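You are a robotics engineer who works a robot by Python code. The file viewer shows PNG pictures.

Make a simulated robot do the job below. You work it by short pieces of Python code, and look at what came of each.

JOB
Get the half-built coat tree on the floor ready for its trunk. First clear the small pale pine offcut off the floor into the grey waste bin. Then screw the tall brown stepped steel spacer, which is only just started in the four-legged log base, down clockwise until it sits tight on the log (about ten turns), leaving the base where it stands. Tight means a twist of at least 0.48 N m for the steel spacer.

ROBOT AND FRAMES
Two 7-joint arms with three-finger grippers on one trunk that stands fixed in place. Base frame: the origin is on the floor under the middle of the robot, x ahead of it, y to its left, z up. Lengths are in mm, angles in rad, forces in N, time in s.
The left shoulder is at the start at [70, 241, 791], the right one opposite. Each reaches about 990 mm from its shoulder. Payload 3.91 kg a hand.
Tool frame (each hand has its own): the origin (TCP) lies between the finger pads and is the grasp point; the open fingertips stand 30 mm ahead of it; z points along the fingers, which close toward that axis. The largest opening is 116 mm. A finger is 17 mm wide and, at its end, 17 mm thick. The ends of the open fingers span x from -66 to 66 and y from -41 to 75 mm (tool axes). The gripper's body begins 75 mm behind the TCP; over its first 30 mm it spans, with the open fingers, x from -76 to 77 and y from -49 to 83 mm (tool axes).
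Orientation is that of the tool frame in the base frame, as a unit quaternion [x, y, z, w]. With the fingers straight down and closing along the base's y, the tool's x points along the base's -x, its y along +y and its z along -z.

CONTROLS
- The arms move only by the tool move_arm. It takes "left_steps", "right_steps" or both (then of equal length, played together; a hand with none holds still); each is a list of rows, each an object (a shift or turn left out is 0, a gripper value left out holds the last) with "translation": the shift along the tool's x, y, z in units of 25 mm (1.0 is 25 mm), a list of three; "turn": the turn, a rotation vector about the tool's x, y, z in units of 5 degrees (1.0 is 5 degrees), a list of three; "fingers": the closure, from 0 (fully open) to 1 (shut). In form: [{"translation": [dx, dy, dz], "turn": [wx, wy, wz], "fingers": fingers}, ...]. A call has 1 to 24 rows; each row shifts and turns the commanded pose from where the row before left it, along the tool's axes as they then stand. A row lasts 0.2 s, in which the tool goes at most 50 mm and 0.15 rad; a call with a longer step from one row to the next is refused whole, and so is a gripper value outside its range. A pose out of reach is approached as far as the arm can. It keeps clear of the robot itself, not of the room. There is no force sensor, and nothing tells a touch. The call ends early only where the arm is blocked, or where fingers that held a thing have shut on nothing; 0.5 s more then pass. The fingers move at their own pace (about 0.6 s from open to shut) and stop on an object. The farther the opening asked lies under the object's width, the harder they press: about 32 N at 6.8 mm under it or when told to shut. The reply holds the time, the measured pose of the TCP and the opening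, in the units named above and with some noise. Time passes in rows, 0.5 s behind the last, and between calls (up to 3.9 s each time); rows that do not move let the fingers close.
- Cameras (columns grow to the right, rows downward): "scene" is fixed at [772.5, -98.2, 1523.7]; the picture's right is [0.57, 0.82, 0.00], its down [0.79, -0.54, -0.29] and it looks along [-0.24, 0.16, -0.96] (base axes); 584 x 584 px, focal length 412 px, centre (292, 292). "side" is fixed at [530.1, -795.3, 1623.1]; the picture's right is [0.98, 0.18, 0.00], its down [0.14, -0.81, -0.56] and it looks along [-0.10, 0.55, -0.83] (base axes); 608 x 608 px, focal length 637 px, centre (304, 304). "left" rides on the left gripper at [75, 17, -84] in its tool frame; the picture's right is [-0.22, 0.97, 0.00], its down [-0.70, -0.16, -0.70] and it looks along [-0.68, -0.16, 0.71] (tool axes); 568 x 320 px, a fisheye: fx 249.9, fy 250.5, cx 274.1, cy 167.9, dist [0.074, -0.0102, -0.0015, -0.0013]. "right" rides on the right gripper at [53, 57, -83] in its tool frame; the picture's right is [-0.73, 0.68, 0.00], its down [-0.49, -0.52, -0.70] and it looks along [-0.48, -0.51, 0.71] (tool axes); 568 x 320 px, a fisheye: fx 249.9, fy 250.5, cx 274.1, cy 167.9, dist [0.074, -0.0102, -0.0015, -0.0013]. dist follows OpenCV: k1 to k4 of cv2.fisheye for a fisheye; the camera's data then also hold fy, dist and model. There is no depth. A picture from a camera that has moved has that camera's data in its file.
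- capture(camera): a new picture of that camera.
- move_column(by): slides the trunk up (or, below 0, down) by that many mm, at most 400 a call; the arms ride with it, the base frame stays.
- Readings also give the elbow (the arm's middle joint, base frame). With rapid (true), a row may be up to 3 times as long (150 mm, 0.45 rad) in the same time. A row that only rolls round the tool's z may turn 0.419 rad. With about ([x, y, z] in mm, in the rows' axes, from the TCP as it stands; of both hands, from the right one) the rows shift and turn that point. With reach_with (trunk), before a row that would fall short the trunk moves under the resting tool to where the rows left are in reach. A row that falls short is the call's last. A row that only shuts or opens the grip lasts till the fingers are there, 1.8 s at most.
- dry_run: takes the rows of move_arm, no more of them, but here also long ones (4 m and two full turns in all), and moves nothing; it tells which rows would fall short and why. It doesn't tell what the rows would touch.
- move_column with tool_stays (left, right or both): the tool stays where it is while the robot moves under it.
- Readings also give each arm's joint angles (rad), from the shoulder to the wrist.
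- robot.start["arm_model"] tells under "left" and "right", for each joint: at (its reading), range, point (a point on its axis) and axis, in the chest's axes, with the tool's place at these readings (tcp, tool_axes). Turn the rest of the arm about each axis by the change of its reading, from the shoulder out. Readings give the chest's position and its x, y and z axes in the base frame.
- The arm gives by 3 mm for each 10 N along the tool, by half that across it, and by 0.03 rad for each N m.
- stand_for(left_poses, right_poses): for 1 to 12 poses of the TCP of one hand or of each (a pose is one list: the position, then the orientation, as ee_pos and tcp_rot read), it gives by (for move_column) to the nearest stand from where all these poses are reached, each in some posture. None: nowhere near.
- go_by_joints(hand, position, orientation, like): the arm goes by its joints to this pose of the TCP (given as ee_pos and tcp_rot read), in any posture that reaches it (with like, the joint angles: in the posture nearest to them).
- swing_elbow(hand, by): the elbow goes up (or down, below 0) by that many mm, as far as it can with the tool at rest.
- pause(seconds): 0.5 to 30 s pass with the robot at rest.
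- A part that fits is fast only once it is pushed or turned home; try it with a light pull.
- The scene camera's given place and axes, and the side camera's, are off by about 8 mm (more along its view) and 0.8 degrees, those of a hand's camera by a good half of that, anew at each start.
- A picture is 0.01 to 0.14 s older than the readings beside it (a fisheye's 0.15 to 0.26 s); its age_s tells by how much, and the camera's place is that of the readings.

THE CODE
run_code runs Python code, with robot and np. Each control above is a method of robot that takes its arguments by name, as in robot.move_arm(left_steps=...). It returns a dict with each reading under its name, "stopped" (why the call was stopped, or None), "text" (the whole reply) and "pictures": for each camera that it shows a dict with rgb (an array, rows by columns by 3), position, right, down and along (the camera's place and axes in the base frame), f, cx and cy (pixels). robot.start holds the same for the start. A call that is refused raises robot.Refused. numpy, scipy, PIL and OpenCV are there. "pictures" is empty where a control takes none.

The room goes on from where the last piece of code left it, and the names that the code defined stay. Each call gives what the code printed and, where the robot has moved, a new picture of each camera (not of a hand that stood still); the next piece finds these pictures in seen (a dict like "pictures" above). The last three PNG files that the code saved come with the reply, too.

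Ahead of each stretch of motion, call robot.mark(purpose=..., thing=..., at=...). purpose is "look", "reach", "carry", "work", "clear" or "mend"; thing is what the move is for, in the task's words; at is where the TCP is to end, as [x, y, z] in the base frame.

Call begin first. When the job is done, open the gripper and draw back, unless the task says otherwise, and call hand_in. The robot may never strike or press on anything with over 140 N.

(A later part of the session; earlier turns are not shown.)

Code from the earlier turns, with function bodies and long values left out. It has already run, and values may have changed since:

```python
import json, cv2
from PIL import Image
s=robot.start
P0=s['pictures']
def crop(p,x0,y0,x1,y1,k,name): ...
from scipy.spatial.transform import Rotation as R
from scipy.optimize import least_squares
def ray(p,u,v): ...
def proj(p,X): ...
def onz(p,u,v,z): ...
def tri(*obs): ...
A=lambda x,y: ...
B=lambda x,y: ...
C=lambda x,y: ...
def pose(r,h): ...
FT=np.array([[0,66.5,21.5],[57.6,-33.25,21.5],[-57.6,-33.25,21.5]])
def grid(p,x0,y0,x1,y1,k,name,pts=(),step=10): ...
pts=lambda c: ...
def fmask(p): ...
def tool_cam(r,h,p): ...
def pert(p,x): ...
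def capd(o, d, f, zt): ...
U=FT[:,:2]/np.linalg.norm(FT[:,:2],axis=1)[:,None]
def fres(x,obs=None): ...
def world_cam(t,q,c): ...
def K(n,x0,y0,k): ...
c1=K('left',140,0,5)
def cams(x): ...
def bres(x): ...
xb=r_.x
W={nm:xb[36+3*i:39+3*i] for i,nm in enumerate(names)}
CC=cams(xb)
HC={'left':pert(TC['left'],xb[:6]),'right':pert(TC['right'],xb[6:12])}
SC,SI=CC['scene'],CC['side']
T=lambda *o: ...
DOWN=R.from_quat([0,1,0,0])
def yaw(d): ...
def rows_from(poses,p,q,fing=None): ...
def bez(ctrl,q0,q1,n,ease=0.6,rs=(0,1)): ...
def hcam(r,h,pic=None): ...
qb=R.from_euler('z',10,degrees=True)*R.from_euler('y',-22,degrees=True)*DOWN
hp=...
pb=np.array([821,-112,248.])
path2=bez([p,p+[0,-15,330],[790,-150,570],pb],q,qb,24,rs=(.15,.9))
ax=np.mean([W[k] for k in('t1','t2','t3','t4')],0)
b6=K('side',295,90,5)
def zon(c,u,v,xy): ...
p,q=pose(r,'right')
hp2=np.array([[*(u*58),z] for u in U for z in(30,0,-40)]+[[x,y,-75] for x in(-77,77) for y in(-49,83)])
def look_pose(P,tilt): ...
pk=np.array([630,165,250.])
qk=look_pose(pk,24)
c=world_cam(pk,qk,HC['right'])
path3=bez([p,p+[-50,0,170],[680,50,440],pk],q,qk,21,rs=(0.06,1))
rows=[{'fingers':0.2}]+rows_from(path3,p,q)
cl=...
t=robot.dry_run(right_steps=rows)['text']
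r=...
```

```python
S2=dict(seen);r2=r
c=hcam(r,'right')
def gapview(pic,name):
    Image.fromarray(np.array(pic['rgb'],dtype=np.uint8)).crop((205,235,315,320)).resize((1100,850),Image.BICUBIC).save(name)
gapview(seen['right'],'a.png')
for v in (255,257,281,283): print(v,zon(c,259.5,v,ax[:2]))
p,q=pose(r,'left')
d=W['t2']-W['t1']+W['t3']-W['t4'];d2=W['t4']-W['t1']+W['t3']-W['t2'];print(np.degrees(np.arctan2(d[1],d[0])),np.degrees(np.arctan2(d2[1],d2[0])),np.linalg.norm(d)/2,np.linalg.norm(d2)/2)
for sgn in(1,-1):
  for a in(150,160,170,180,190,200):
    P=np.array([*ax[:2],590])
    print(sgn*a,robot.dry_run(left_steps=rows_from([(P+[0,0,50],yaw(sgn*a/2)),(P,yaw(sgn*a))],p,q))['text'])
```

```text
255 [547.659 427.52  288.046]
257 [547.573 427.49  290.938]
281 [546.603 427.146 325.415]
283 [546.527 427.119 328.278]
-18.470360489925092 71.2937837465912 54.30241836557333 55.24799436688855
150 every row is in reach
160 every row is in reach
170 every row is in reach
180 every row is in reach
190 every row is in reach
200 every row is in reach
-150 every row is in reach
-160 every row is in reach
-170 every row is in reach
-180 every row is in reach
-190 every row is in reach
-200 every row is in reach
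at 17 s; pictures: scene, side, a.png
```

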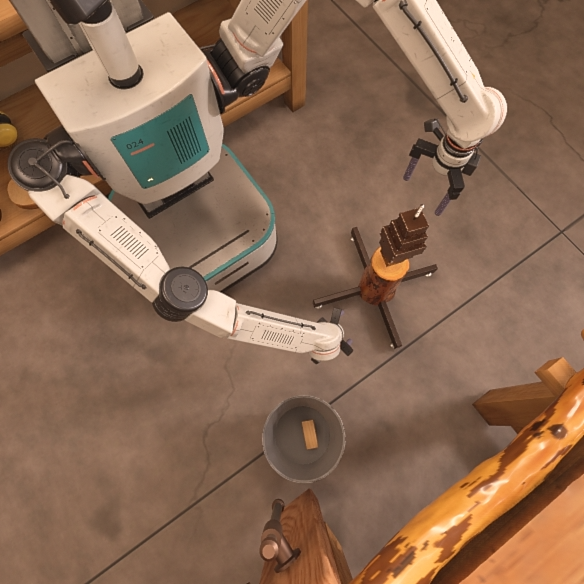

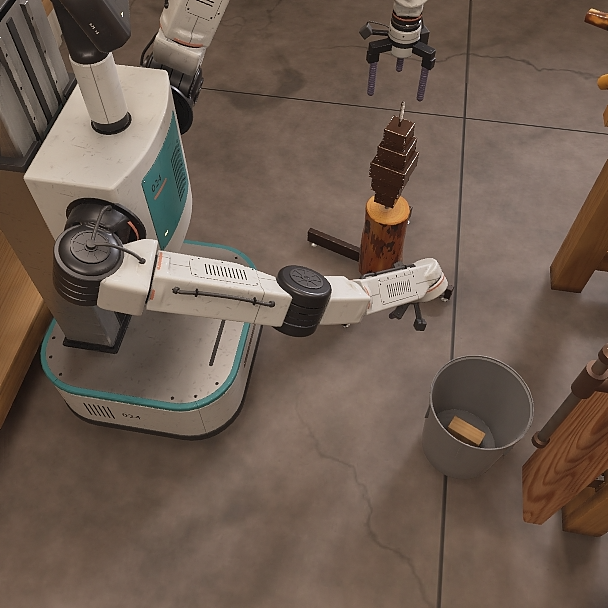

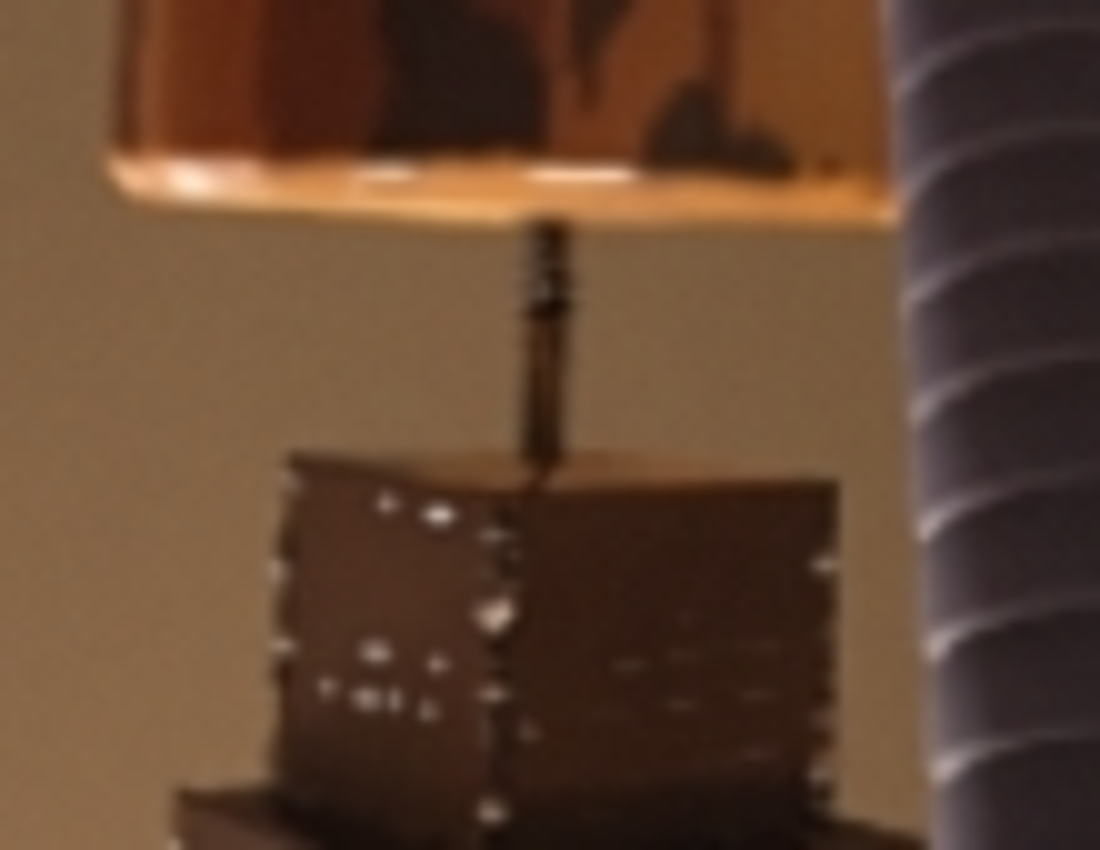

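```python
p,q=pose(r,'left')
Y0=161.4;n=21
w=np.ones(n);w[[0,-1]]=.45;w[[1,-2]]=.85;u=np.cumsum(w)/w.sum()
path=[]
for a in u:
    b=min(a/.4,1);b=1-(1-b)**2
    path.append((np.r_[p[:2]+(ax[:2]-p[:2])*b,p[2]+(612-p[2])*a],yaw(Y0*a)))
print([round(min(np.linalg.norm((P+Q.apply(FT))[:,:2]-ax[:2],axis=1))) for P,Q in path])
rows=rows_from(path,p,DOWN)
robot.mark(purpose='reach',thing='steel spacer',at=[ax[0],ax[1],587])
r=robot.move_arm(left_steps=rows);print(r['text']);r3_=r
```

```text
[42, 49, 55, 59, 60, 63, 65, 66, 66, 66, 67, 66, 66, 67, 66, 66, 66, 67, 66, 67, 67]
time: 22.5
left_ee_pos: [552.9, 427.4, 614.7]
left_tcp_rot: [0.986, -0.164, -0.001, 0.0]
left_opening: 115.9
left_joint angles: [2.421, -0.23, -0.681, 1.826, 1.038, -1.119, 2.196]
left_elbow: [327.6, 179.1, 1046.6]
right_ee_pos: [628.5, 162.9, 251.4]
right_tcp_rot: [0.96, -0.182, -0.1, -0.185]
right_opening: 92.3
right_joint angles: [1.218, -0.147, 1.101, 0.644, -0.709, -1.023, -1.929]
right_elbow: [402.3, -159.0, 650.7]
left joints allow a turn about the tool's z of: [6.283, -0.698]
trunk travel left (down, up): [-328.0, 512.0]
chest position: [3.9, 1.2, 789.5]
chest axes: [[1.0, 0.0, -0.0044], [0.0, 1.0, -0.0011], [0.0044, 0.0011, 1.0]]
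at 22 s; pictures: scene, left, side
```

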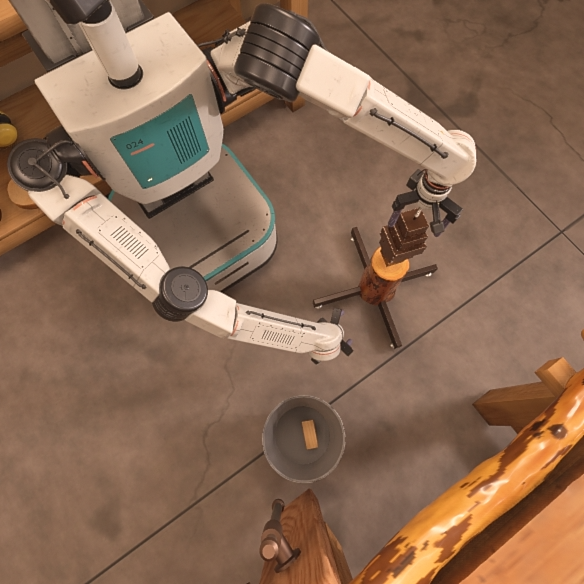

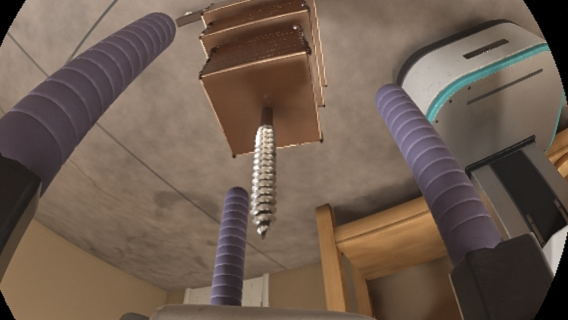

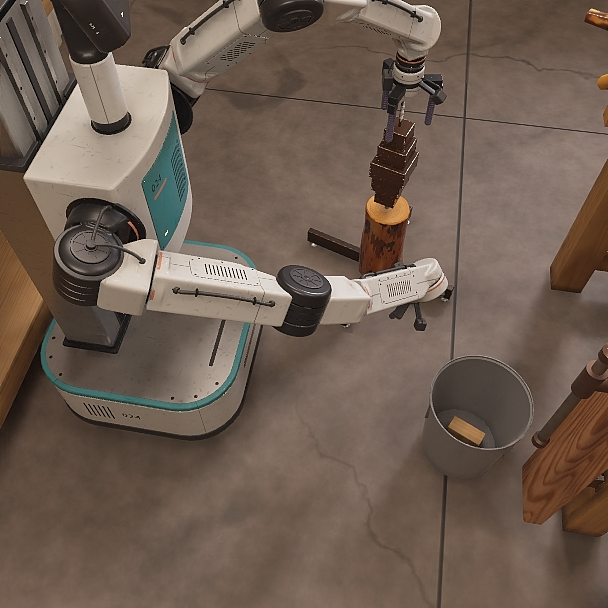

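```python
S3=dict(seen)
c=hcam(r,'left')
grid(c,170,20,360,320,4,'a.png',[proj(c,W[k]) for k in('t1','t2','t3','t4','tip','root')])
grid(c,185,35,335,175,8,'b.png')
```

```text
at 22 s; pictures: a.png, b.png
```

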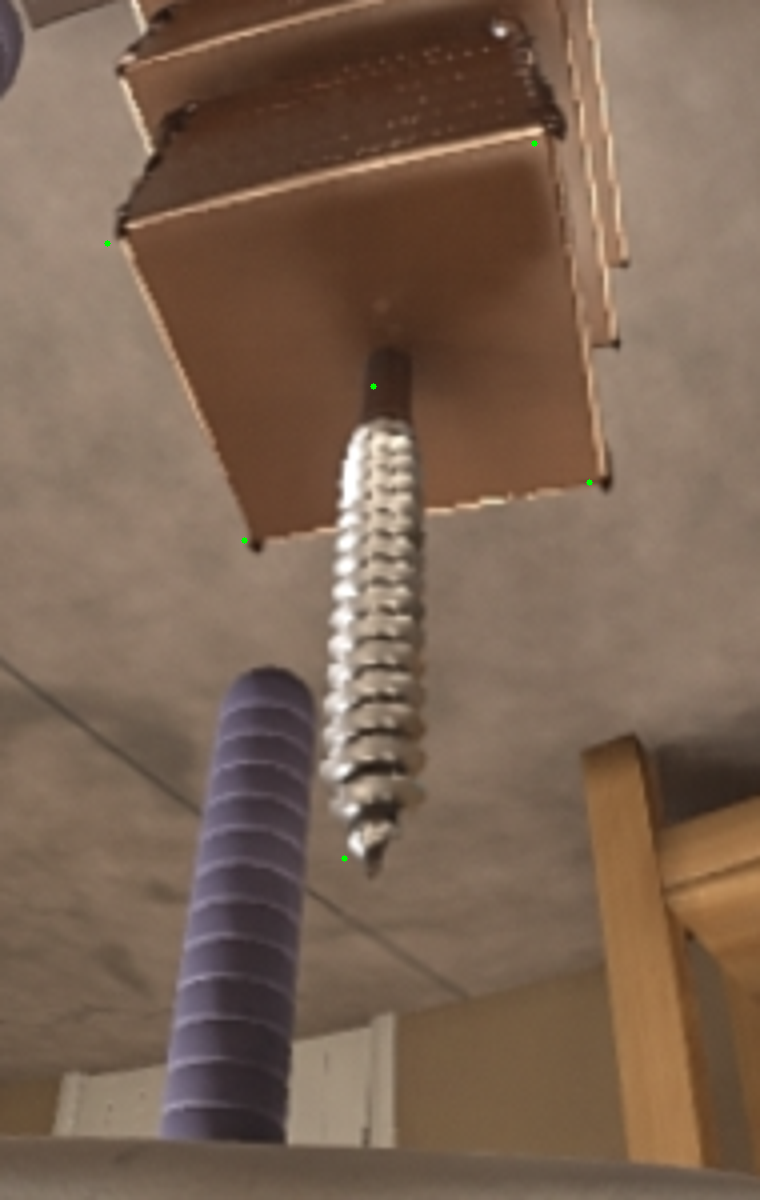

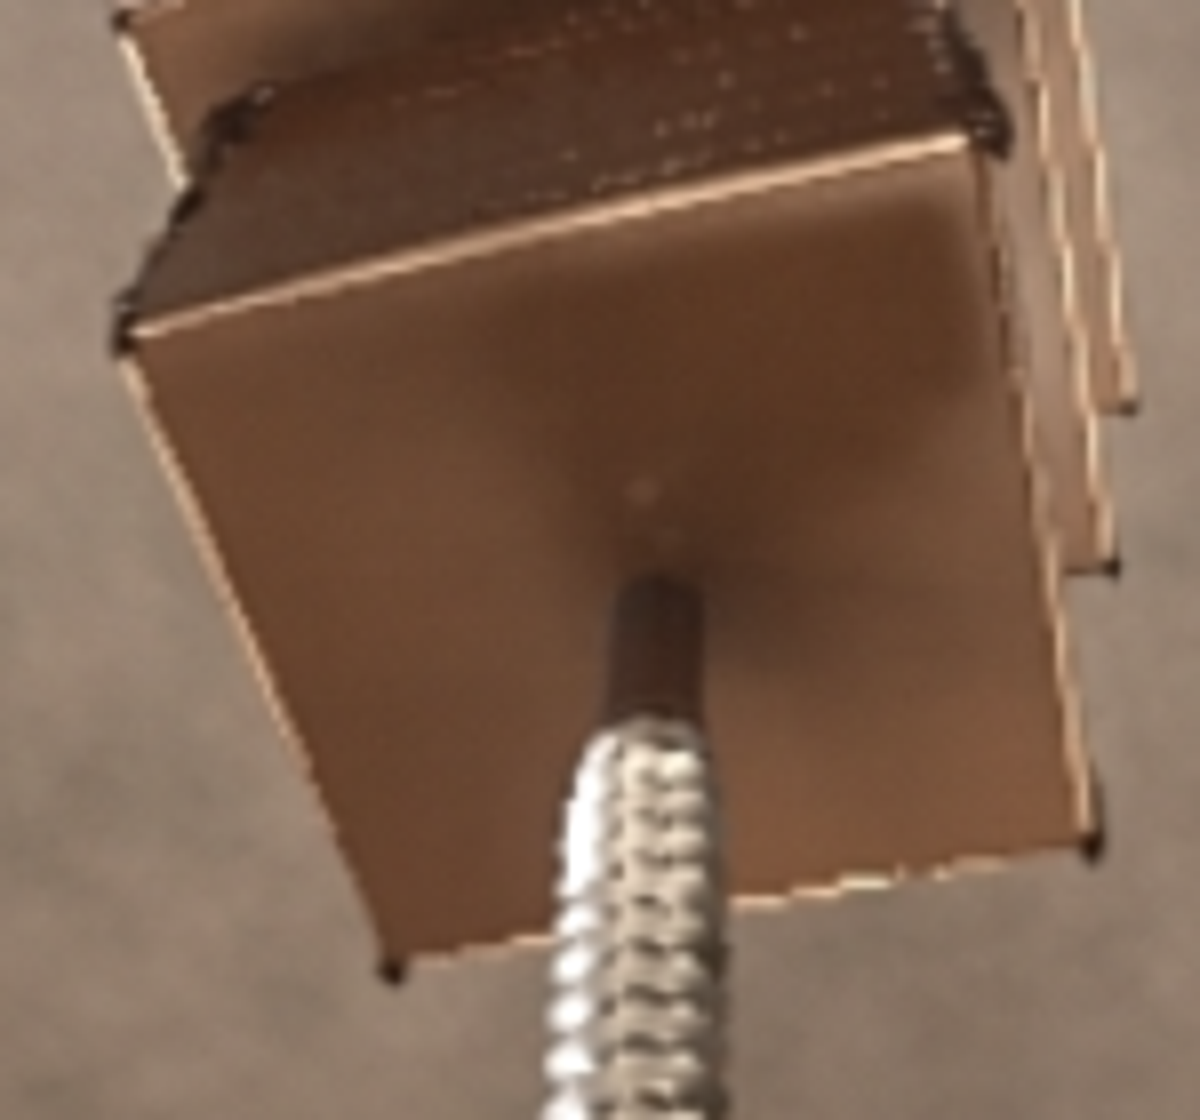

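```python
k8=lambda x,y:(185+x/8-.5,35+y/8-.5)
V=[(CC['left'],[c1(218,345)[1:],c1(248,630)[1:],c1(547,645)[1:],c1(562,365)[1:]],c1(284,810)[1:]),
   (c,[k8(1090,845),k8(393,966),k8(122,338),k8(985,137)],(170+373/4-.5,20+880/4-.5))]
SQ=np.array([[-1,-1,0],[1,-1,0],[1,1,0],[-1,1,0.]])
def sq(x,a): return np.array(x[:3])+R.from_euler('z',x[3],degrees=True).apply(SQ*a)
def res(x):
    o=[]
    for cam,cs,tp in V:
        for X,uv in zip(sq(x,x[4]),cs): o+=list(proj(cam,X)-uv)
        o+=list(proj(cam,x[:3]+[0,0,x[5]])-tp)
    return np.array(o)
f=least_squares(res,[552,429,582,-18,27,75.]);print(f.x,f.fun)
print(tri((V[0][0],*V[0][2]),(V[1][0],*V[1][2])))
for i in range(4): print(tri((V[0][0],*V[0][1][i]),(V[1][0],*V[1][1][i])))
def res2(x):
    cam,cs,tp=V[1];return np.concatenate([proj(cam,X)-uv for X,uv in zip(sq(x,f.x[4]),cs)]+[proj(cam,x[:3]+[0,0,x[4]])-tp])
g=least_squares(res2,[552,429,582,-18,75.]);print(g.x,g.fun)
# palm edge
for uv in[(175,305),(230,304.5),(290,307),(355,311)]: print(onz(HC['left'],*uv,-75),np.linalg.norm(onz(HC['left'],*uv,-75)[:2]))
print(robot.capture(camera='left')['text'])
```

```text
[550.693 428.422 576.755  -4.643  10.44   81.648] [ 19.198  18.729  20.195 -17.508 -17.079 -24.008 -25.992  10.577  -1.85
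  -0.253 -32.14  -24.652  38.625 -68.881  39.319  25.234 -50.416  77.08
  -4.402  -0.319]
(array([550.487, 428.349, 658.352]), [1.3, 1.3])
(array([517.118, 410.442, 580.904]), [1.2, 1.2])
(array([554.009, 425.87 , 623.935]), [11.9, 11.9])
(array([587.449, 445.617, 579.925]), [0.9, 0.9])
(array([554.393, 423.199, 512.749]), [29.3, 29.3])
[463.716 487.293 398.954  41.353 201.468] [-45.226 -37.693  27.163 -56.702  57.093  34.351 -36.514  63.097  -1.486
  -0.045]
[ 30.84   -4.909 -75.   ] 31.22827868187903
[ 31.822   5.733 -75.   ] 32.3341295458503
[ 28.708  14.615 -75.   ] 32.21453951495804
[ 20.356  25.289 -75.   ] 32.46439698641089
taken
at 22 s; pictures: none, as the robot has not moved
```

```python
V[1]=(c,[k8(1090,845),k8(985,137),k8(122,338),k8(393,966)],V[1][2])
f=least_squares(res,[552,429,582,-18,27,75.]);print(f.x,f.fun)
for i in range(4): print(tri((V[0][0],*V[0][1][i]),(V[1][0],*V[1][1][i])))
for a in(27,27.5,28):
  for j in(0,1):
    def res2(x):
        cam,cs,tp=V[j];return np.concatenate([proj(cam,X)-uv for X,uv in zip(sq(x,a),cs)]+[proj(cam,x[:3]+[0,0,x[4]])-tp])
    g=least_squares(res2,[552,429,582,-18,75.]);print(a,j,g.x,g.fun)
```

```text
[551.63  427.397 580.593 -18.778  27.913  78.22 ] [-2.387 -1.192 -1.737 -1.306 -1.803 -0.247 -1.781 -1.622 -2.827  1.572
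 -0.716  0.053 -0.475  0.499 -0.379  0.316 -0.352  0.033 -3.482 -1.19 ]
(array([517.118, 410.442, 580.904]), [1.2, 1.2])
(array([570.02 , 392.437, 581.246]), [1.0, 1.0])
(array([587.449, 445.617, 579.925]), [0.9, 0.9])
(array([534.971, 463.129, 581.097]), [1.0, 1.0])
27 0 [550.482 430.436 585.668 -18.696  73.81 ] [-0.331  0.102  0.121 -0.525 -0.313  0.478 -0.181 -0.319  0.539  0.169]
27 1 [553.496 425.323 584.756 -18.64   75.965] [ 0.562 -0.127  0.835  0.064  0.573  0.112  0.701  0.037 -1.563 -0.048]
27.5 0 [552.114 429.186 582.314 -18.696  75.177] [-0.331  0.102  0.121 -0.525 -0.313  0.478 -0.181 -0.319  0.539  0.169]
27.5 1 [552.416 426.069 582.624 -18.64   77.372] [ 0.562 -0.127  0.835  0.064  0.573  0.112  0.701  0.037 -1.563 -0.048]
28 0 [553.746 427.935 578.96  -18.696  76.544] [-0.331  0.102  0.121 -0.525 -0.313  0.478 -0.181 -0.319  0.539  0.169]
28 1 [551.337 426.815 580.492 -18.64   78.778] [ 0.562 -0.127  0.835  0.064  0.573  0.112  0.701  0.037 -1.563 -0.048]
at 22 s; pictures: none, as the robot has not moved
```

```python
for rr,h,pic in((s,'left',P0['left']),(r3_,'left',S3['left']),(s,'right',P0['right']),(r2,'right',S2['right'])):
    t=tool_cam(rr,h,pic);print(h,{k:t[k] for k in('position','right','down','along')})
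for i in range(3):
    o=robot.capture(camera='left');print(o.keys(),{k:v for k,v in o['pictures']['left'].items() if k in('position','right','along')})
print({k:v for k,v in S3['left'].items() if k in('position','right','along')})
AM=s['arm_model']
def fk(h,qs,rr):
    m=AM[h];Rr=np.eye(3);t=np.zeros(3)
    for q_,a,p_,x in zip(qs,m['at'],m['point'],m['axis']):
        Rj=R.from_rotvec(np.array(x)/np.linalg.norm(x)*(q_-a)).as_matrix();p_=np.array(p_)
        t=t+Rr@(p_-Rj@p_);Rr=Rr@Rj
    Cx=np.array(rr['chest axes']).T
    return np.array(rr['chest position'])+Cx@(Rr@m['tcp']+t),Cx@Rr@np.array(m['tool_axes']).T
for rr in(s,r2,r3_): print(fk('left',rr['left_joint angles'],rr)[0],rr['left_ee_pos'])
```

```text
left {'position': array([ 76.13 ,  14.883, -82.63 ]), 'right': array([-0.223,  0.975, -0.001]), 'down': array([-0.697, -0.16 , -0.699]), 'along': array([-0.682, -0.155,  0.715])}
left {'position': array([ 74.285,  16.833, -83.041]), 'right': array([-0.225,  0.974,  0.   ]), 'down': array([-0.695, -0.16 , -0.701]), 'along': array([-0.683, -0.158,  0.713])}
right {'position': array([ 53.4  ,  56.133, -83.612]), 'right': array([-0.733,  0.681, -0.   ]), 'down': array([-0.487, -0.524, -0.699]), 'along': array([-0.476, -0.512,  0.715])}
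right {'position': array([ 53.813,  57.086, -84.874]), 'right': array([-0.731,  0.682,  0.   ]), 'down': array([-0.487, -0.522, -0.7  ]), 'along': array([-0.477, -0.513,  0.714])}
dict_keys(['stopped', 'text', 'taken', 'pictures']) {'position': array([617.9, 387.4, 697.6]), 'right': array([-0.528, -0.849,  0.001]), 'along': array([-0.596,  0.371, -0.712])}
dict_keys(['stopped', 'text', 'taken', 'pictures']) {'position': array([617.9, 387.4, 697.6]), 'right': array([-0.528, -0.849,  0.001]), 'along': array([-0.596,  0.371, -0.712])}
dict_keys(['stopped', 'text', 'taken', 'pictures']) {'position': array([617.9, 387.4, 697.6]), 'right': array([-0.528, -0.849,  0.001]), 'along': array([-0.596,  0.371, -0.712])}
{'position': array([617.9, 387.4, 697.6]), 'right': array([-0.528, -0.849,  0.001]), 'along': array([-0.596,  0.371, -0.712])}
[527.942 474.915 683.757] [531.6, 476.6, 681.5]
[528.177 475.251 683.093] [530.9, 474.8, 680.9]
[549.176 428.805 617.179] [552.9, 427.4, 614.7]
at 22 s; pictures: none, as the robot has not moved
```

```python
NOM={}
for h,a in(('left',13),('right',47)):
    a=np.radians(a);e=np.array([np.cos(a),np.sin(a),0]);rt=np.array([-np.sin(a),np.cos(a),0]);al=-.7003*e+[0,0,.7138]
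    NOM[h]=(77.3*e+[0,0,-83.5],np.array([rt,np.cross(al,rt),al]).T)
def cpose(pic,h):
    M=np.array([pic['right'],pic['down'],pic['along']]).T;q=R.from_matrix(M@NOM[h][1].T);return pic['position']-q.apply(NOM[h][0]),q
def hc(pic,h):
    c=world_cam(*cpose(pic,h),HC[h]);c['rgb']=pic['rgb'];return c
def yawof(q): return (q*DOWN.inv()).as_euler('zyx',degrees=True)
V=[(hc(P0['left'],'left'),)+V[0][1:],(hc(S3['left'],'left'),)+V[1][1:]]
f=least_squares(res,[552,429,582,-18,27,75.]);print(f.x,f.fun)
for pic in(P0['left'],S3['left']): t,q=cpose(pic,'left');print(t,yawof(q),q.apply([0,0,1]))
c=hc(S2['right'],'right');print(zon(c,259.5,254.3,f.x[:2]),zon(c,258.8,281.2,f.x[:2]))
```

```text
[550.948 427.434 581.222 -18.616  27.672  77.532] [-0.429 -0.553 -0.025 -0.673 -0.037  0.369  0.258 -0.912 -0.064  2.279
  0.441  0.02   0.672  0.54   0.751  0.532  0.818  0.154 -1.574 -1.033]
[530.73  474.421 680.518] [ 0.029  0.067 -0.019] [-0.001 -0.    -1.   ]
[552.087 428.311 614.279] [161.105   0.127   0.047] [-0.002  0.001 -1.   ]
[548.623 426.654 287.854] [548.455 426.597 326.603]
at 22 s; pictures: none, as the robot has not moved
```

```python
AX=np.array([551.1,427.4]);HA=27.6
t,q=cpose(S3['left'],'left')
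tg=np.array([*AX,589.])
rows=rows_from([(t+(tg-t)*.6,yaw(161.3)),(tg,yaw(161.4))],t,q,[.15,.3])+[{'fingers':.3},{'fingers':.52}]
r=robot.move_arm(left_steps=rows);print(r['text'])
t,q=cpose(r['pictures']['left'],'left') if r['pictures'] else cpose(robot.capture(camera='left')['pictures']['left'],'left');print(t,yawof(q))
```

```text
time: 28.3
left_ee_pos: [552.0, 426.9, 589.4]
left_tcp_rot: [0.987, -0.16, 0.003, -0.001]
left_opening: 67.2
left_joint angles: [2.41, -0.19, -0.63, 1.843, 1.002, -1.021, 2.178]
left_elbow: [335.2, 188.3, 1044.4]
right_ee_pos: [628.5, 163.0, 251.1]
right_tcp_rot: [0.961, -0.182, -0.101, -0.184]
right_opening: 92.3
right_joint angles: [1.218, -0.147, 1.101, 0.644, -0.709, -1.023, -1.929]
right_elbow: [402.3, -159.0, 650.7]
left joints allow a turn about the tool's z of: [6.283, -0.873]
trunk travel left (down, up): [-328.0, 512.0]
chest position: [4.1, 1.3, 789.7]
chest axes: [[1.0, 0.0, -0.0047], [0.0, 1.0, -0.0013], [0.0047, 0.0013, 1.0]]
[550.844 427.602 588.289] [161.764  -0.369  -0.125]
at 28 s; pictures: scene, left, side
```

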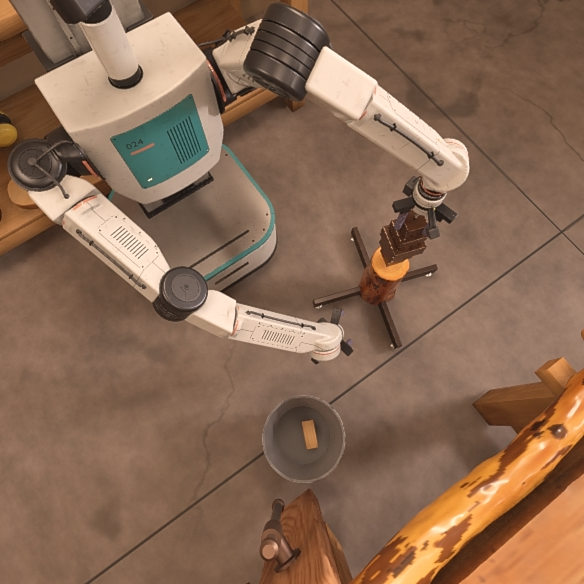

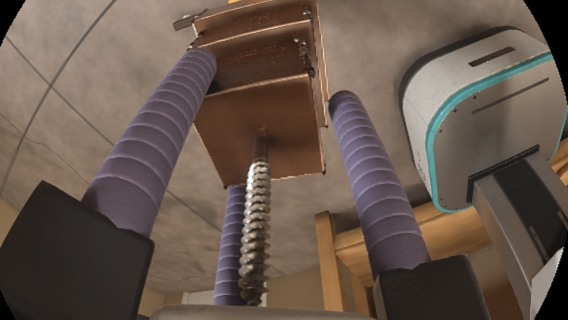

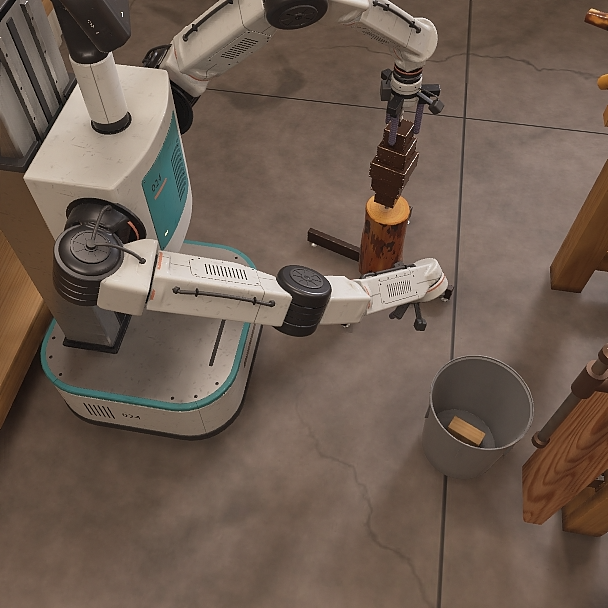

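```python
S4=dict(seen)
def cap(n): return robot.capture(camera=n)['pictures'][n]
def gray(p): return cv2.cvtColor(np.array(p['rgb'],dtype=np.uint8),cv2.COLOR_RGB2GRAY)
def track(p0,p1,pts,w=15):
    a=np.array(pts,np.float32).reshape(-1,1,2)
    b,st,_=cv2.calcOpticalFlowPyrLK(gray(p0),gray(p1),a,None,winSize=(w,w),maxLevel=2)
    return (b-a)[:,0]
def status(r):
    global LP,RP,SP
    LP,RP,SP=cap('left'),cap('right'),cap('scene')
    t,q=cpose(LP,'left')
    print('stop',r['stopped'],'t',r['time'],'tcp',t,'ypr',yawof(q),'open',r['left_opening'],'j',r['left_joint angles'],r.get("left joints allow a turn about the tool's z of"),r['left_elbow'])
    print(' feet right cam',np.round(track(S2['right'],RP,[(146,34),(369,14),(209,135),(342,131),(222,253)]),1).tolist())
    print(' legs scene',np.round(track(S2['scene'],SP,[(354,230),(315,303),(397,345),(435,267)],11),1).tolist())
robot.mark(purpose='work',thing='steel spacer',at=[*AX,585])
def twist(deg,pitch=4.0,step=23.5):
    n=int(np.ceil(abs(deg)/step));return [{'turn':[0,0,deg/n/5],'translation':[0,0,pitch*deg/360/n/25]} for _ in range(n)]
try:
    r=robot.move_arm(left_steps=twist(10)+twist(160)+twist(10))
except robot.Refused as e: print('refused',e)
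status(r)
```

```text
stop None t 30.5 tcp [549.261 429.048 586.707] ypr [-18.27   -0.337   0.119] open 67.2 j [2.646, 0.346, -0.22, 1.843, -0.056, -0.859, -0.25] [3.665, -4.014] [265.4, 374.2, 1076.7]
 feet right cam [[-2.0, -0.5], [-0.30000001192092896, 2.200000047683716], [-2.5, 0.699999988079071], [-2.5, 1.899999976158142], [-3.4000000953674316, 1.600000023841858]]
 legs scene [[-0.0, 0.0], [0.10000000149011612, -0.0], [-0.0, 0.0], [0.0, -0.0]]
at 31 s; pictures: scene, left, side
```

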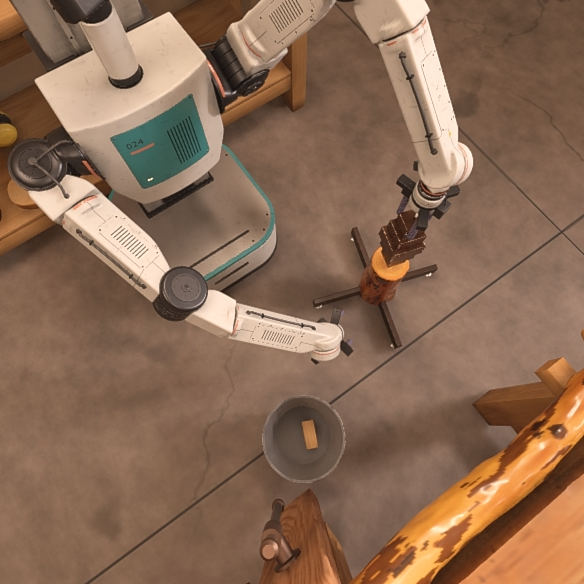

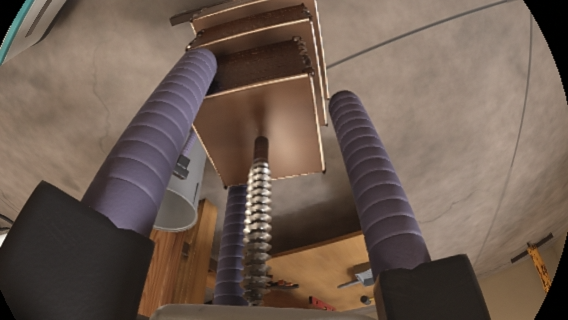

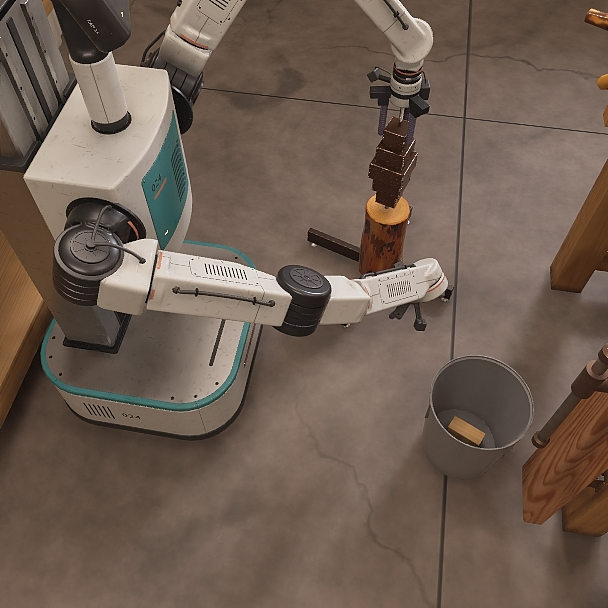

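```python
S5=dict(seen)
CP=[(226,187),(324,172),(309,73),(262,140)]
print(track(S4['left'],LP,CP))
r=robot.move_arm(left_steps=twist(10)+twist(160)+twist(10));status(r)
print(track(S4['left'],LP,CP))
def trio(pics,name,box=(170,30,350,320),k=3):
    w,h=(box[2]-box[0])*k,(box[3]-box[1])*k;im=Image.new('RGB',(w*len(pics),h))
    for i,p in enumerate(pics): im.paste(Image.fromarray(np.array(p['rgb'],dtype=np.uint8)).crop(box).resize((w,h),Image.BICUBIC),(i*w,0))
    im.save(name)
trio([S4['left'],S5['left'],LP],'a.png')
trio([S2['right'],RP],'b.png',(205,235,315,320),7)
```

```text
[[-14.111 -32.279]
 [ -2.87  -93.918]
 [ -0.371   0.025]
 [ -1.18    2.787]]
stop None t 34.8 tcp [550.888 427.603 584.74 ] ypr [161.331  -0.19    0.082] open 67.2 j [2.585, 1.035, 0.34, 1.841, -0.791, -1.414, -2.625] [0.524, -6.283] [201.1, 553.5, 942.0]
 feet right cam [[-2.200000047683716, -0.5], [-0.4000000059604645, 2.0999999046325684], [-2.700000047683716, 0.800000011920929], [-2.200000047683716, 1.600000023841858], [-3.0999999046325684, 1.7999999523162842]]
 legs scene [[-0.0, -0.6000000238418579], [-0.20000000298023224, 0.10000000149011612], [-0.0, 0.0], [0.0, -0.0]]
[[ 0.358  0.237]
 [ 0.371 -0.795]
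 [-0.866 -0.573]
 [-0.986 -0.094]]
at 35 s; pictures: scene, left, side, a.png, b.png
```

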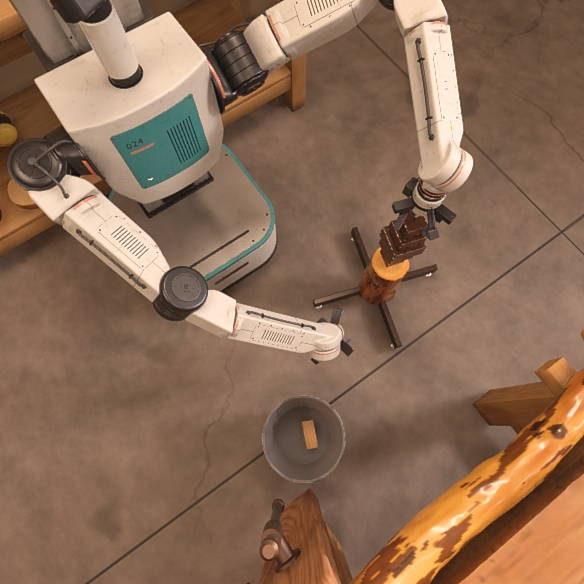

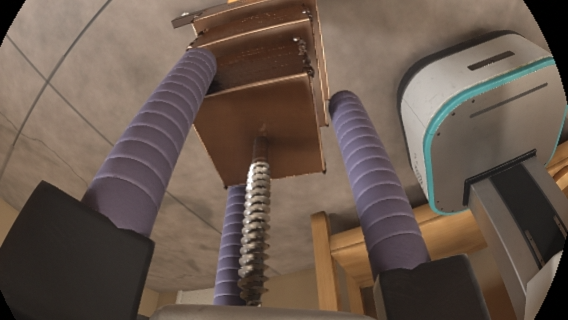

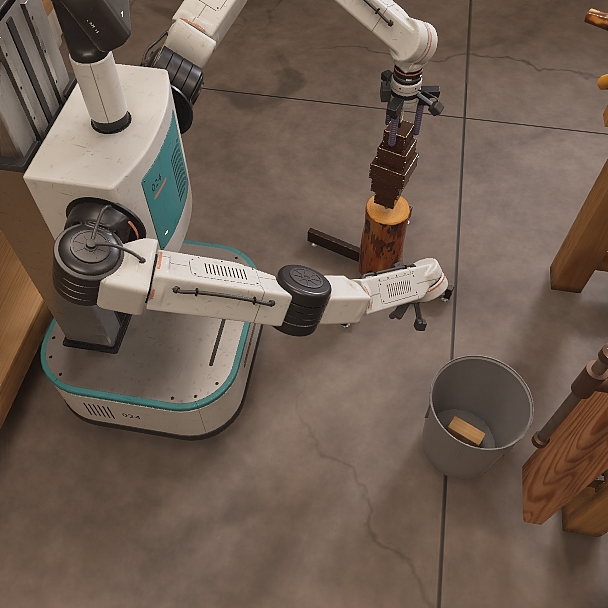

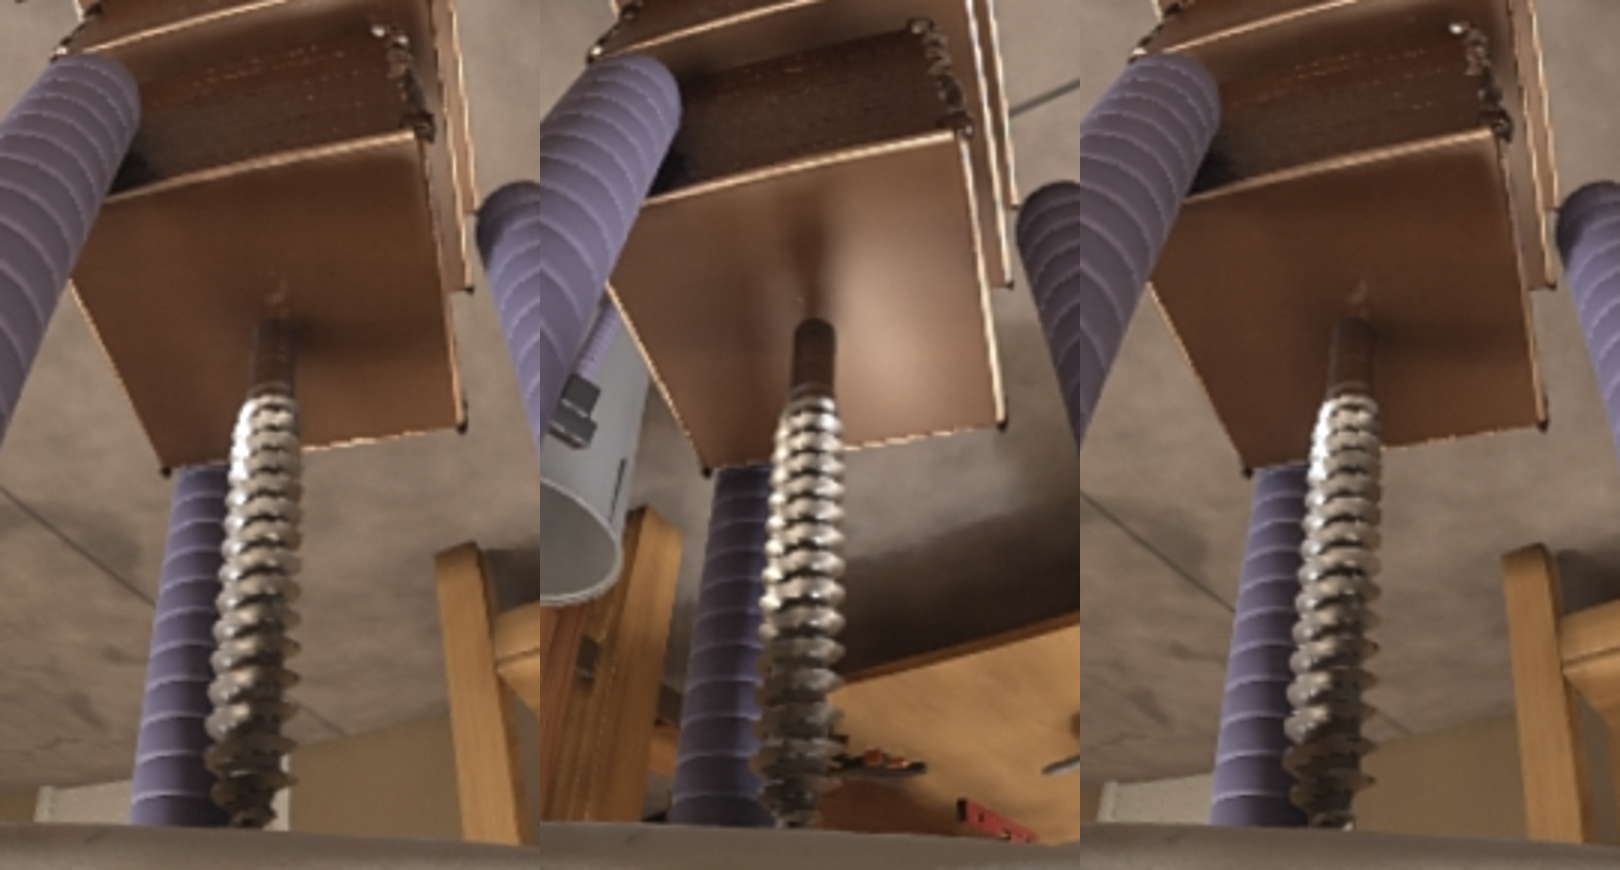

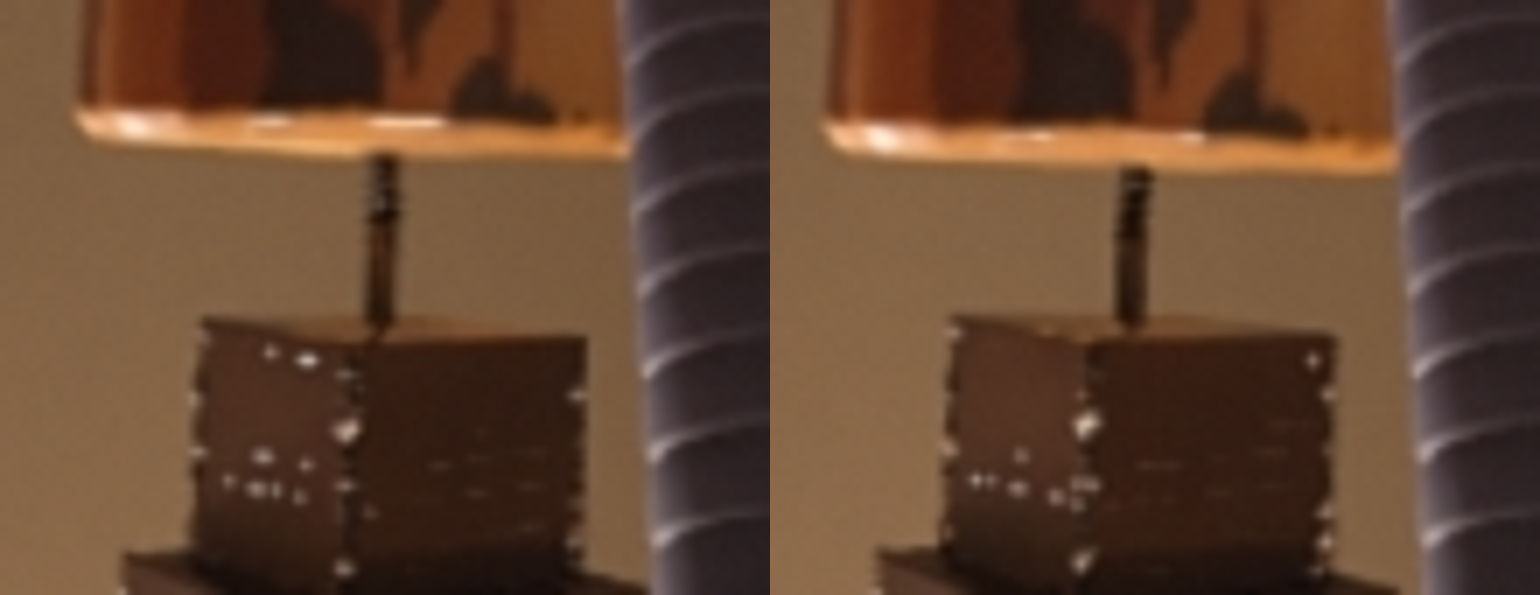

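```python
def shift(p0,p1,box,rng=(8,32),k=8):
    x0,y0,x1,y1=box
    up=lambda p:cv2.resize(np.array(p['rgb'],dtype=np.float32),None,fx=k,fy=k,interpolation=cv2.INTER_CUBIC)
    a,b=up(p0),up(p1);X0=max(x0-rng[0],0);Y0=max(y0-rng[1],0)
    m=cv2.matchTemplate(b[Y0*k:(y1+8)*k,X0*k:(x1+rng[0])*k],a[y0*k:y1*k,x0*k:x1*k],cv2.TM_CCOEFF_NORMED)
    _,mx,_,l=cv2.minMaxLoc(m);return np.array([l[0]/k+X0-x0,l[1]/k+Y0-y0,mx])
def gap():
    a=shift(S2['right'],RP,(235,215,285,250),(8,8));b=shift(S2['right'],RP,(226,284,291,317))
    c=hc(RP,'right');g=zon(c,258.8+b[0],281.2+b[1],AX)[2]-zon(c,259.5+a[0],254.3+a[1],AX)[2]
    print(' log',a,'spacer',b,'gap',round(g,2));return g
gap();turns=1
def rewind(deg=360,dz=0):
    rows=[{'fingers':.15}]+twist(-10,0)+twist(-(deg-20),0)+twist(-10,0)+[{'translation':[0,0,dz/25]},{'fingers':.52}]
    return robot.move_arm(left_steps=rows)
robot.mark(purpose='reach',thing='steel spacer',at=[*AX,585])
r=rewind();status(r);gap()
print(shift(S4['left'],LP,(225,60,320,180),(8,8)))
```

```text
log [-2.625  2.     0.997] spacer [-3.25  -0.375  0.903] gap 35.34
stop None t 44.4 tcp [550.873 428.174 583.51 ] ypr [161.672  -0.208  -0.217] open 67.2 j [2.403, -0.18, -0.625, 1.836, 0.993, -1.016, 2.18] [6.283, -0.873] [337.0, 196.4, 1044.7]
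 feet right cam [[-2.0999999046325684, -0.800000011920929], [-0.10000000149011612, 2.0], [-2.5999999046325684, 0.5], [-2.4000000953674316, 1.7000000476837158], [-3.0999999046325684, 1.600000023841858]]
 legs scene [[0.0, 0.0], [-0.10000000149011612, 0.10000000149011612], [-0.0, 0.0], [-0.0, -0.0]]
 log [-2.5    1.875  0.997] spacer [-2.875 -0.5    0.93 ] gap 35.3
[ 2.375 -0.5    0.965]
at 44 s; pictures: scene, side
```

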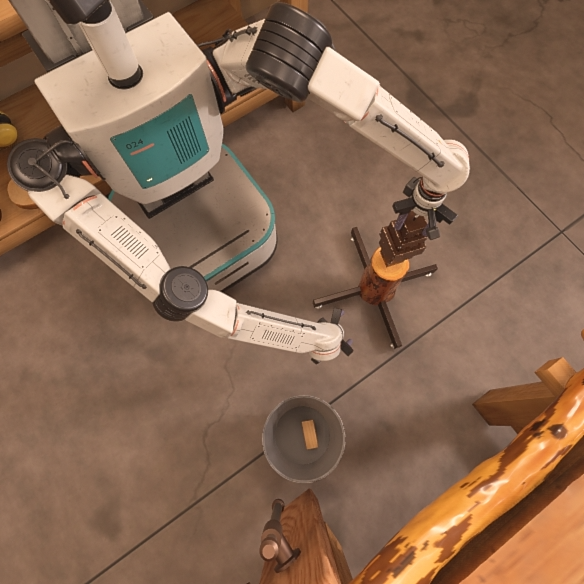

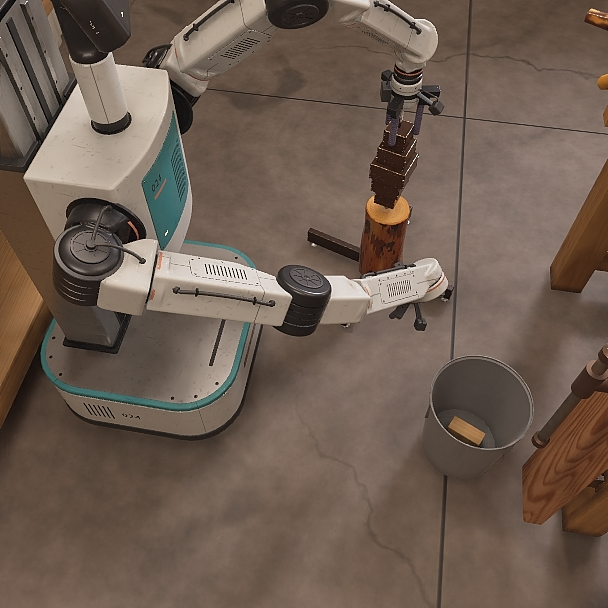

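```python
REF=S4['left']
cn=[(324.0,172.5),(310.0,73.0),(225.3,186.5)]
def inhand(pic):
    uv=[np.array(c_)+shift(REF,pic,(int(c_[0])-b[0],int(c_[1])-b[1],int(c_[0])+b[2],int(c_[1])+b[3]),(8,8))[:2] for c_,b in zip(cn,[(14,14,4,4),(14,8,4,14),(8,14,14,2)])]
    cam=world_cam(np.zeros(3),yaw(161.4),HC['left'])
    g=least_squares(lambda x:np.concatenate([proj(cam,X)-u for X,u in zip(sq(x,27.7)[[0,1,3]],uv)]),[0,0,-7,-18.6])
    print(' spacer top rel. TCP',g.x,'res',np.abs(g.fun).max().round(2));return g.x
inhand(REF);inhand(LP)
trio([REF,LP],'a.png')
```

```text
spacer top rel. TCP [  0.541   0.955  -6.068 -18.284] res 0.98
 spacer top rel. TCP [  0.274  -0.103  -6.097 -17.76 ] res 0.86
at 44 s; pictures: a.png
```

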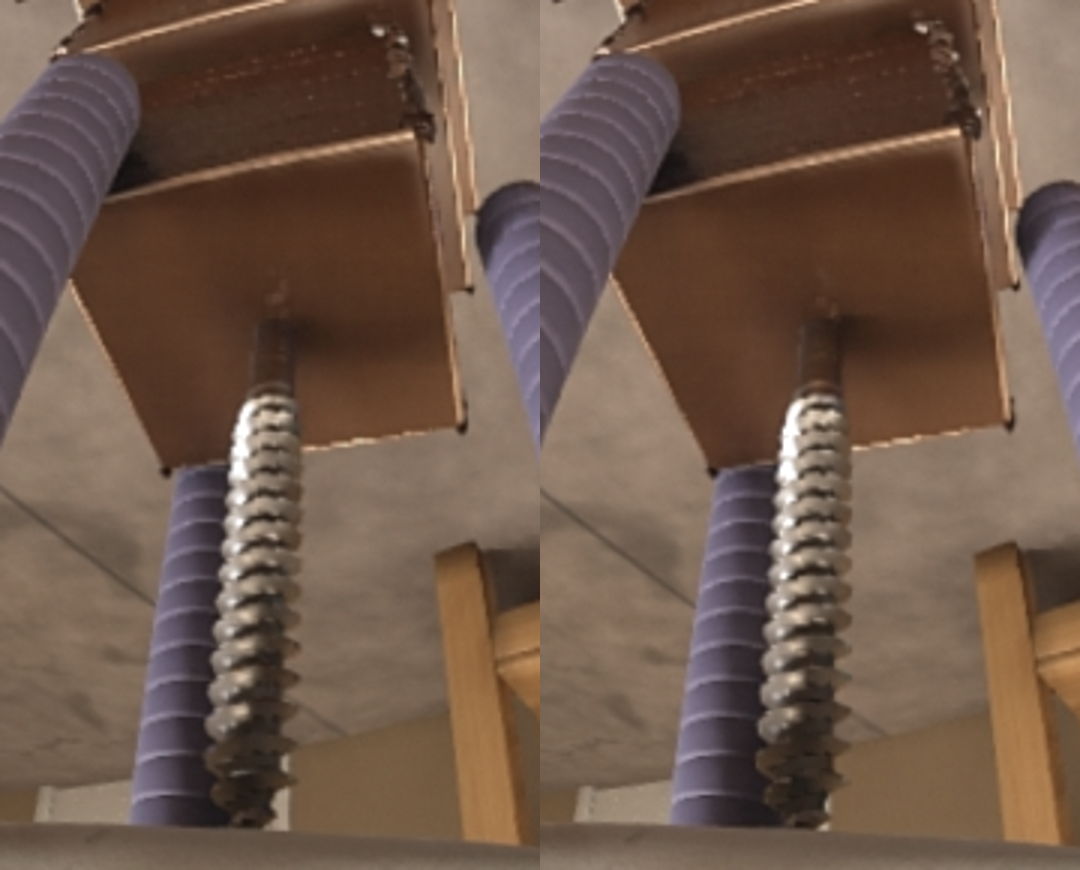

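```python
ZC=585.;LOG=[(0,38.75),(1,35.3)]
def stroke(deg,pitch):
    global ZC,turns
    ZC-=pitch*deg/360;turns+=deg/360
    robot.mark(purpose='work',thing='steel spacer',at=[*AX,ZC])
    return robot.move_arm(left_steps=twist(10,pitch)+twist(deg-20,pitch)+twist(10,pitch))
def cycle(pitch,dz=0):
    global r,ZC
    r=stroke(360,pitch);status(r);g=gap();x=inhand(LP);LOG.append((turns,g))
    if r['stopped'] or abs(x[3]+18.2)>3 or abs(r['left_opening']-67.2)>1.5 or np.abs(track(S2['scene'],SP,[(315,303),(397,345),(435,267)],11)).max()>1.5: return False
    ZC-=dz
    robot.mark(purpose='reach',thing='steel spacer',at=[*AX,ZC])
    r=rewind(360,dz);status(r);gap();x=inhand(LP)
    return not r['stopped'] and x[2]<-4.5
print(cycle(3.7))
```

```text
stop None t 48.2 tcp [551.368 429.012 580.797] ypr [161.707  -0.29    0.042] open 67.2 j [2.583, 1.026, 0.328, 1.84, -0.791, -1.396, -2.628] [0.524, -6.283] [200.5, 553.2, 943.2]
 feet right cam [[-1.899999976158142, -0.699999988079071], [-0.10000000149011612, 2.0999999046325684], [-2.4000000953674316, 0.699999988079071], [-2.0999999046325684, 1.7000000476837158], [-3.0999999046325684, 1.600000023841858]]
 legs scene [[-0.0, -0.6000000238418579], [-0.20000000298023224, 0.10000000149011612], [-0.0, 0.0], [-0.0, -0.0]]
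 log [-2.375  1.75   0.997] spacer [-2.875 -3.     0.875] gap 31.94
 spacer top rel. TCP [  0.484   0.067  -5.96  -17.333] res 1.01
stop None t 57.7 tcp [550.945 428.513 581.698] ypr [161.861  -0.279   0.027] open 67.2 j [2.402, -0.176, -0.62, 1.84, 0.986, -0.998, 2.18] [6.283, -0.873] [336.0, 193.9, 1043.4]
 feet right cam [[-2.0999999046325684, -0.800000011920929], [-0.20000000298023224, 2.0999999046325684], [-2.5, 0.699999988079071], [-2.299999952316284, 1.7000000476837158], [-3.0, 1.7000000476837158]]
 legs scene [[0.0, 0.0], [-0.10000000149011612, 0.10000000149011612], [-0.0, 0.0], [-0.0, -0.0]]
 log [-2.375  1.875  0.997] spacer [-2.75  -3.125  0.946] gap 31.54
 spacer top rel. TCP [  0.346  -0.396  -5.624 -17.489] res 1.1
True
at 58 s; pictures: scene, left, side
```

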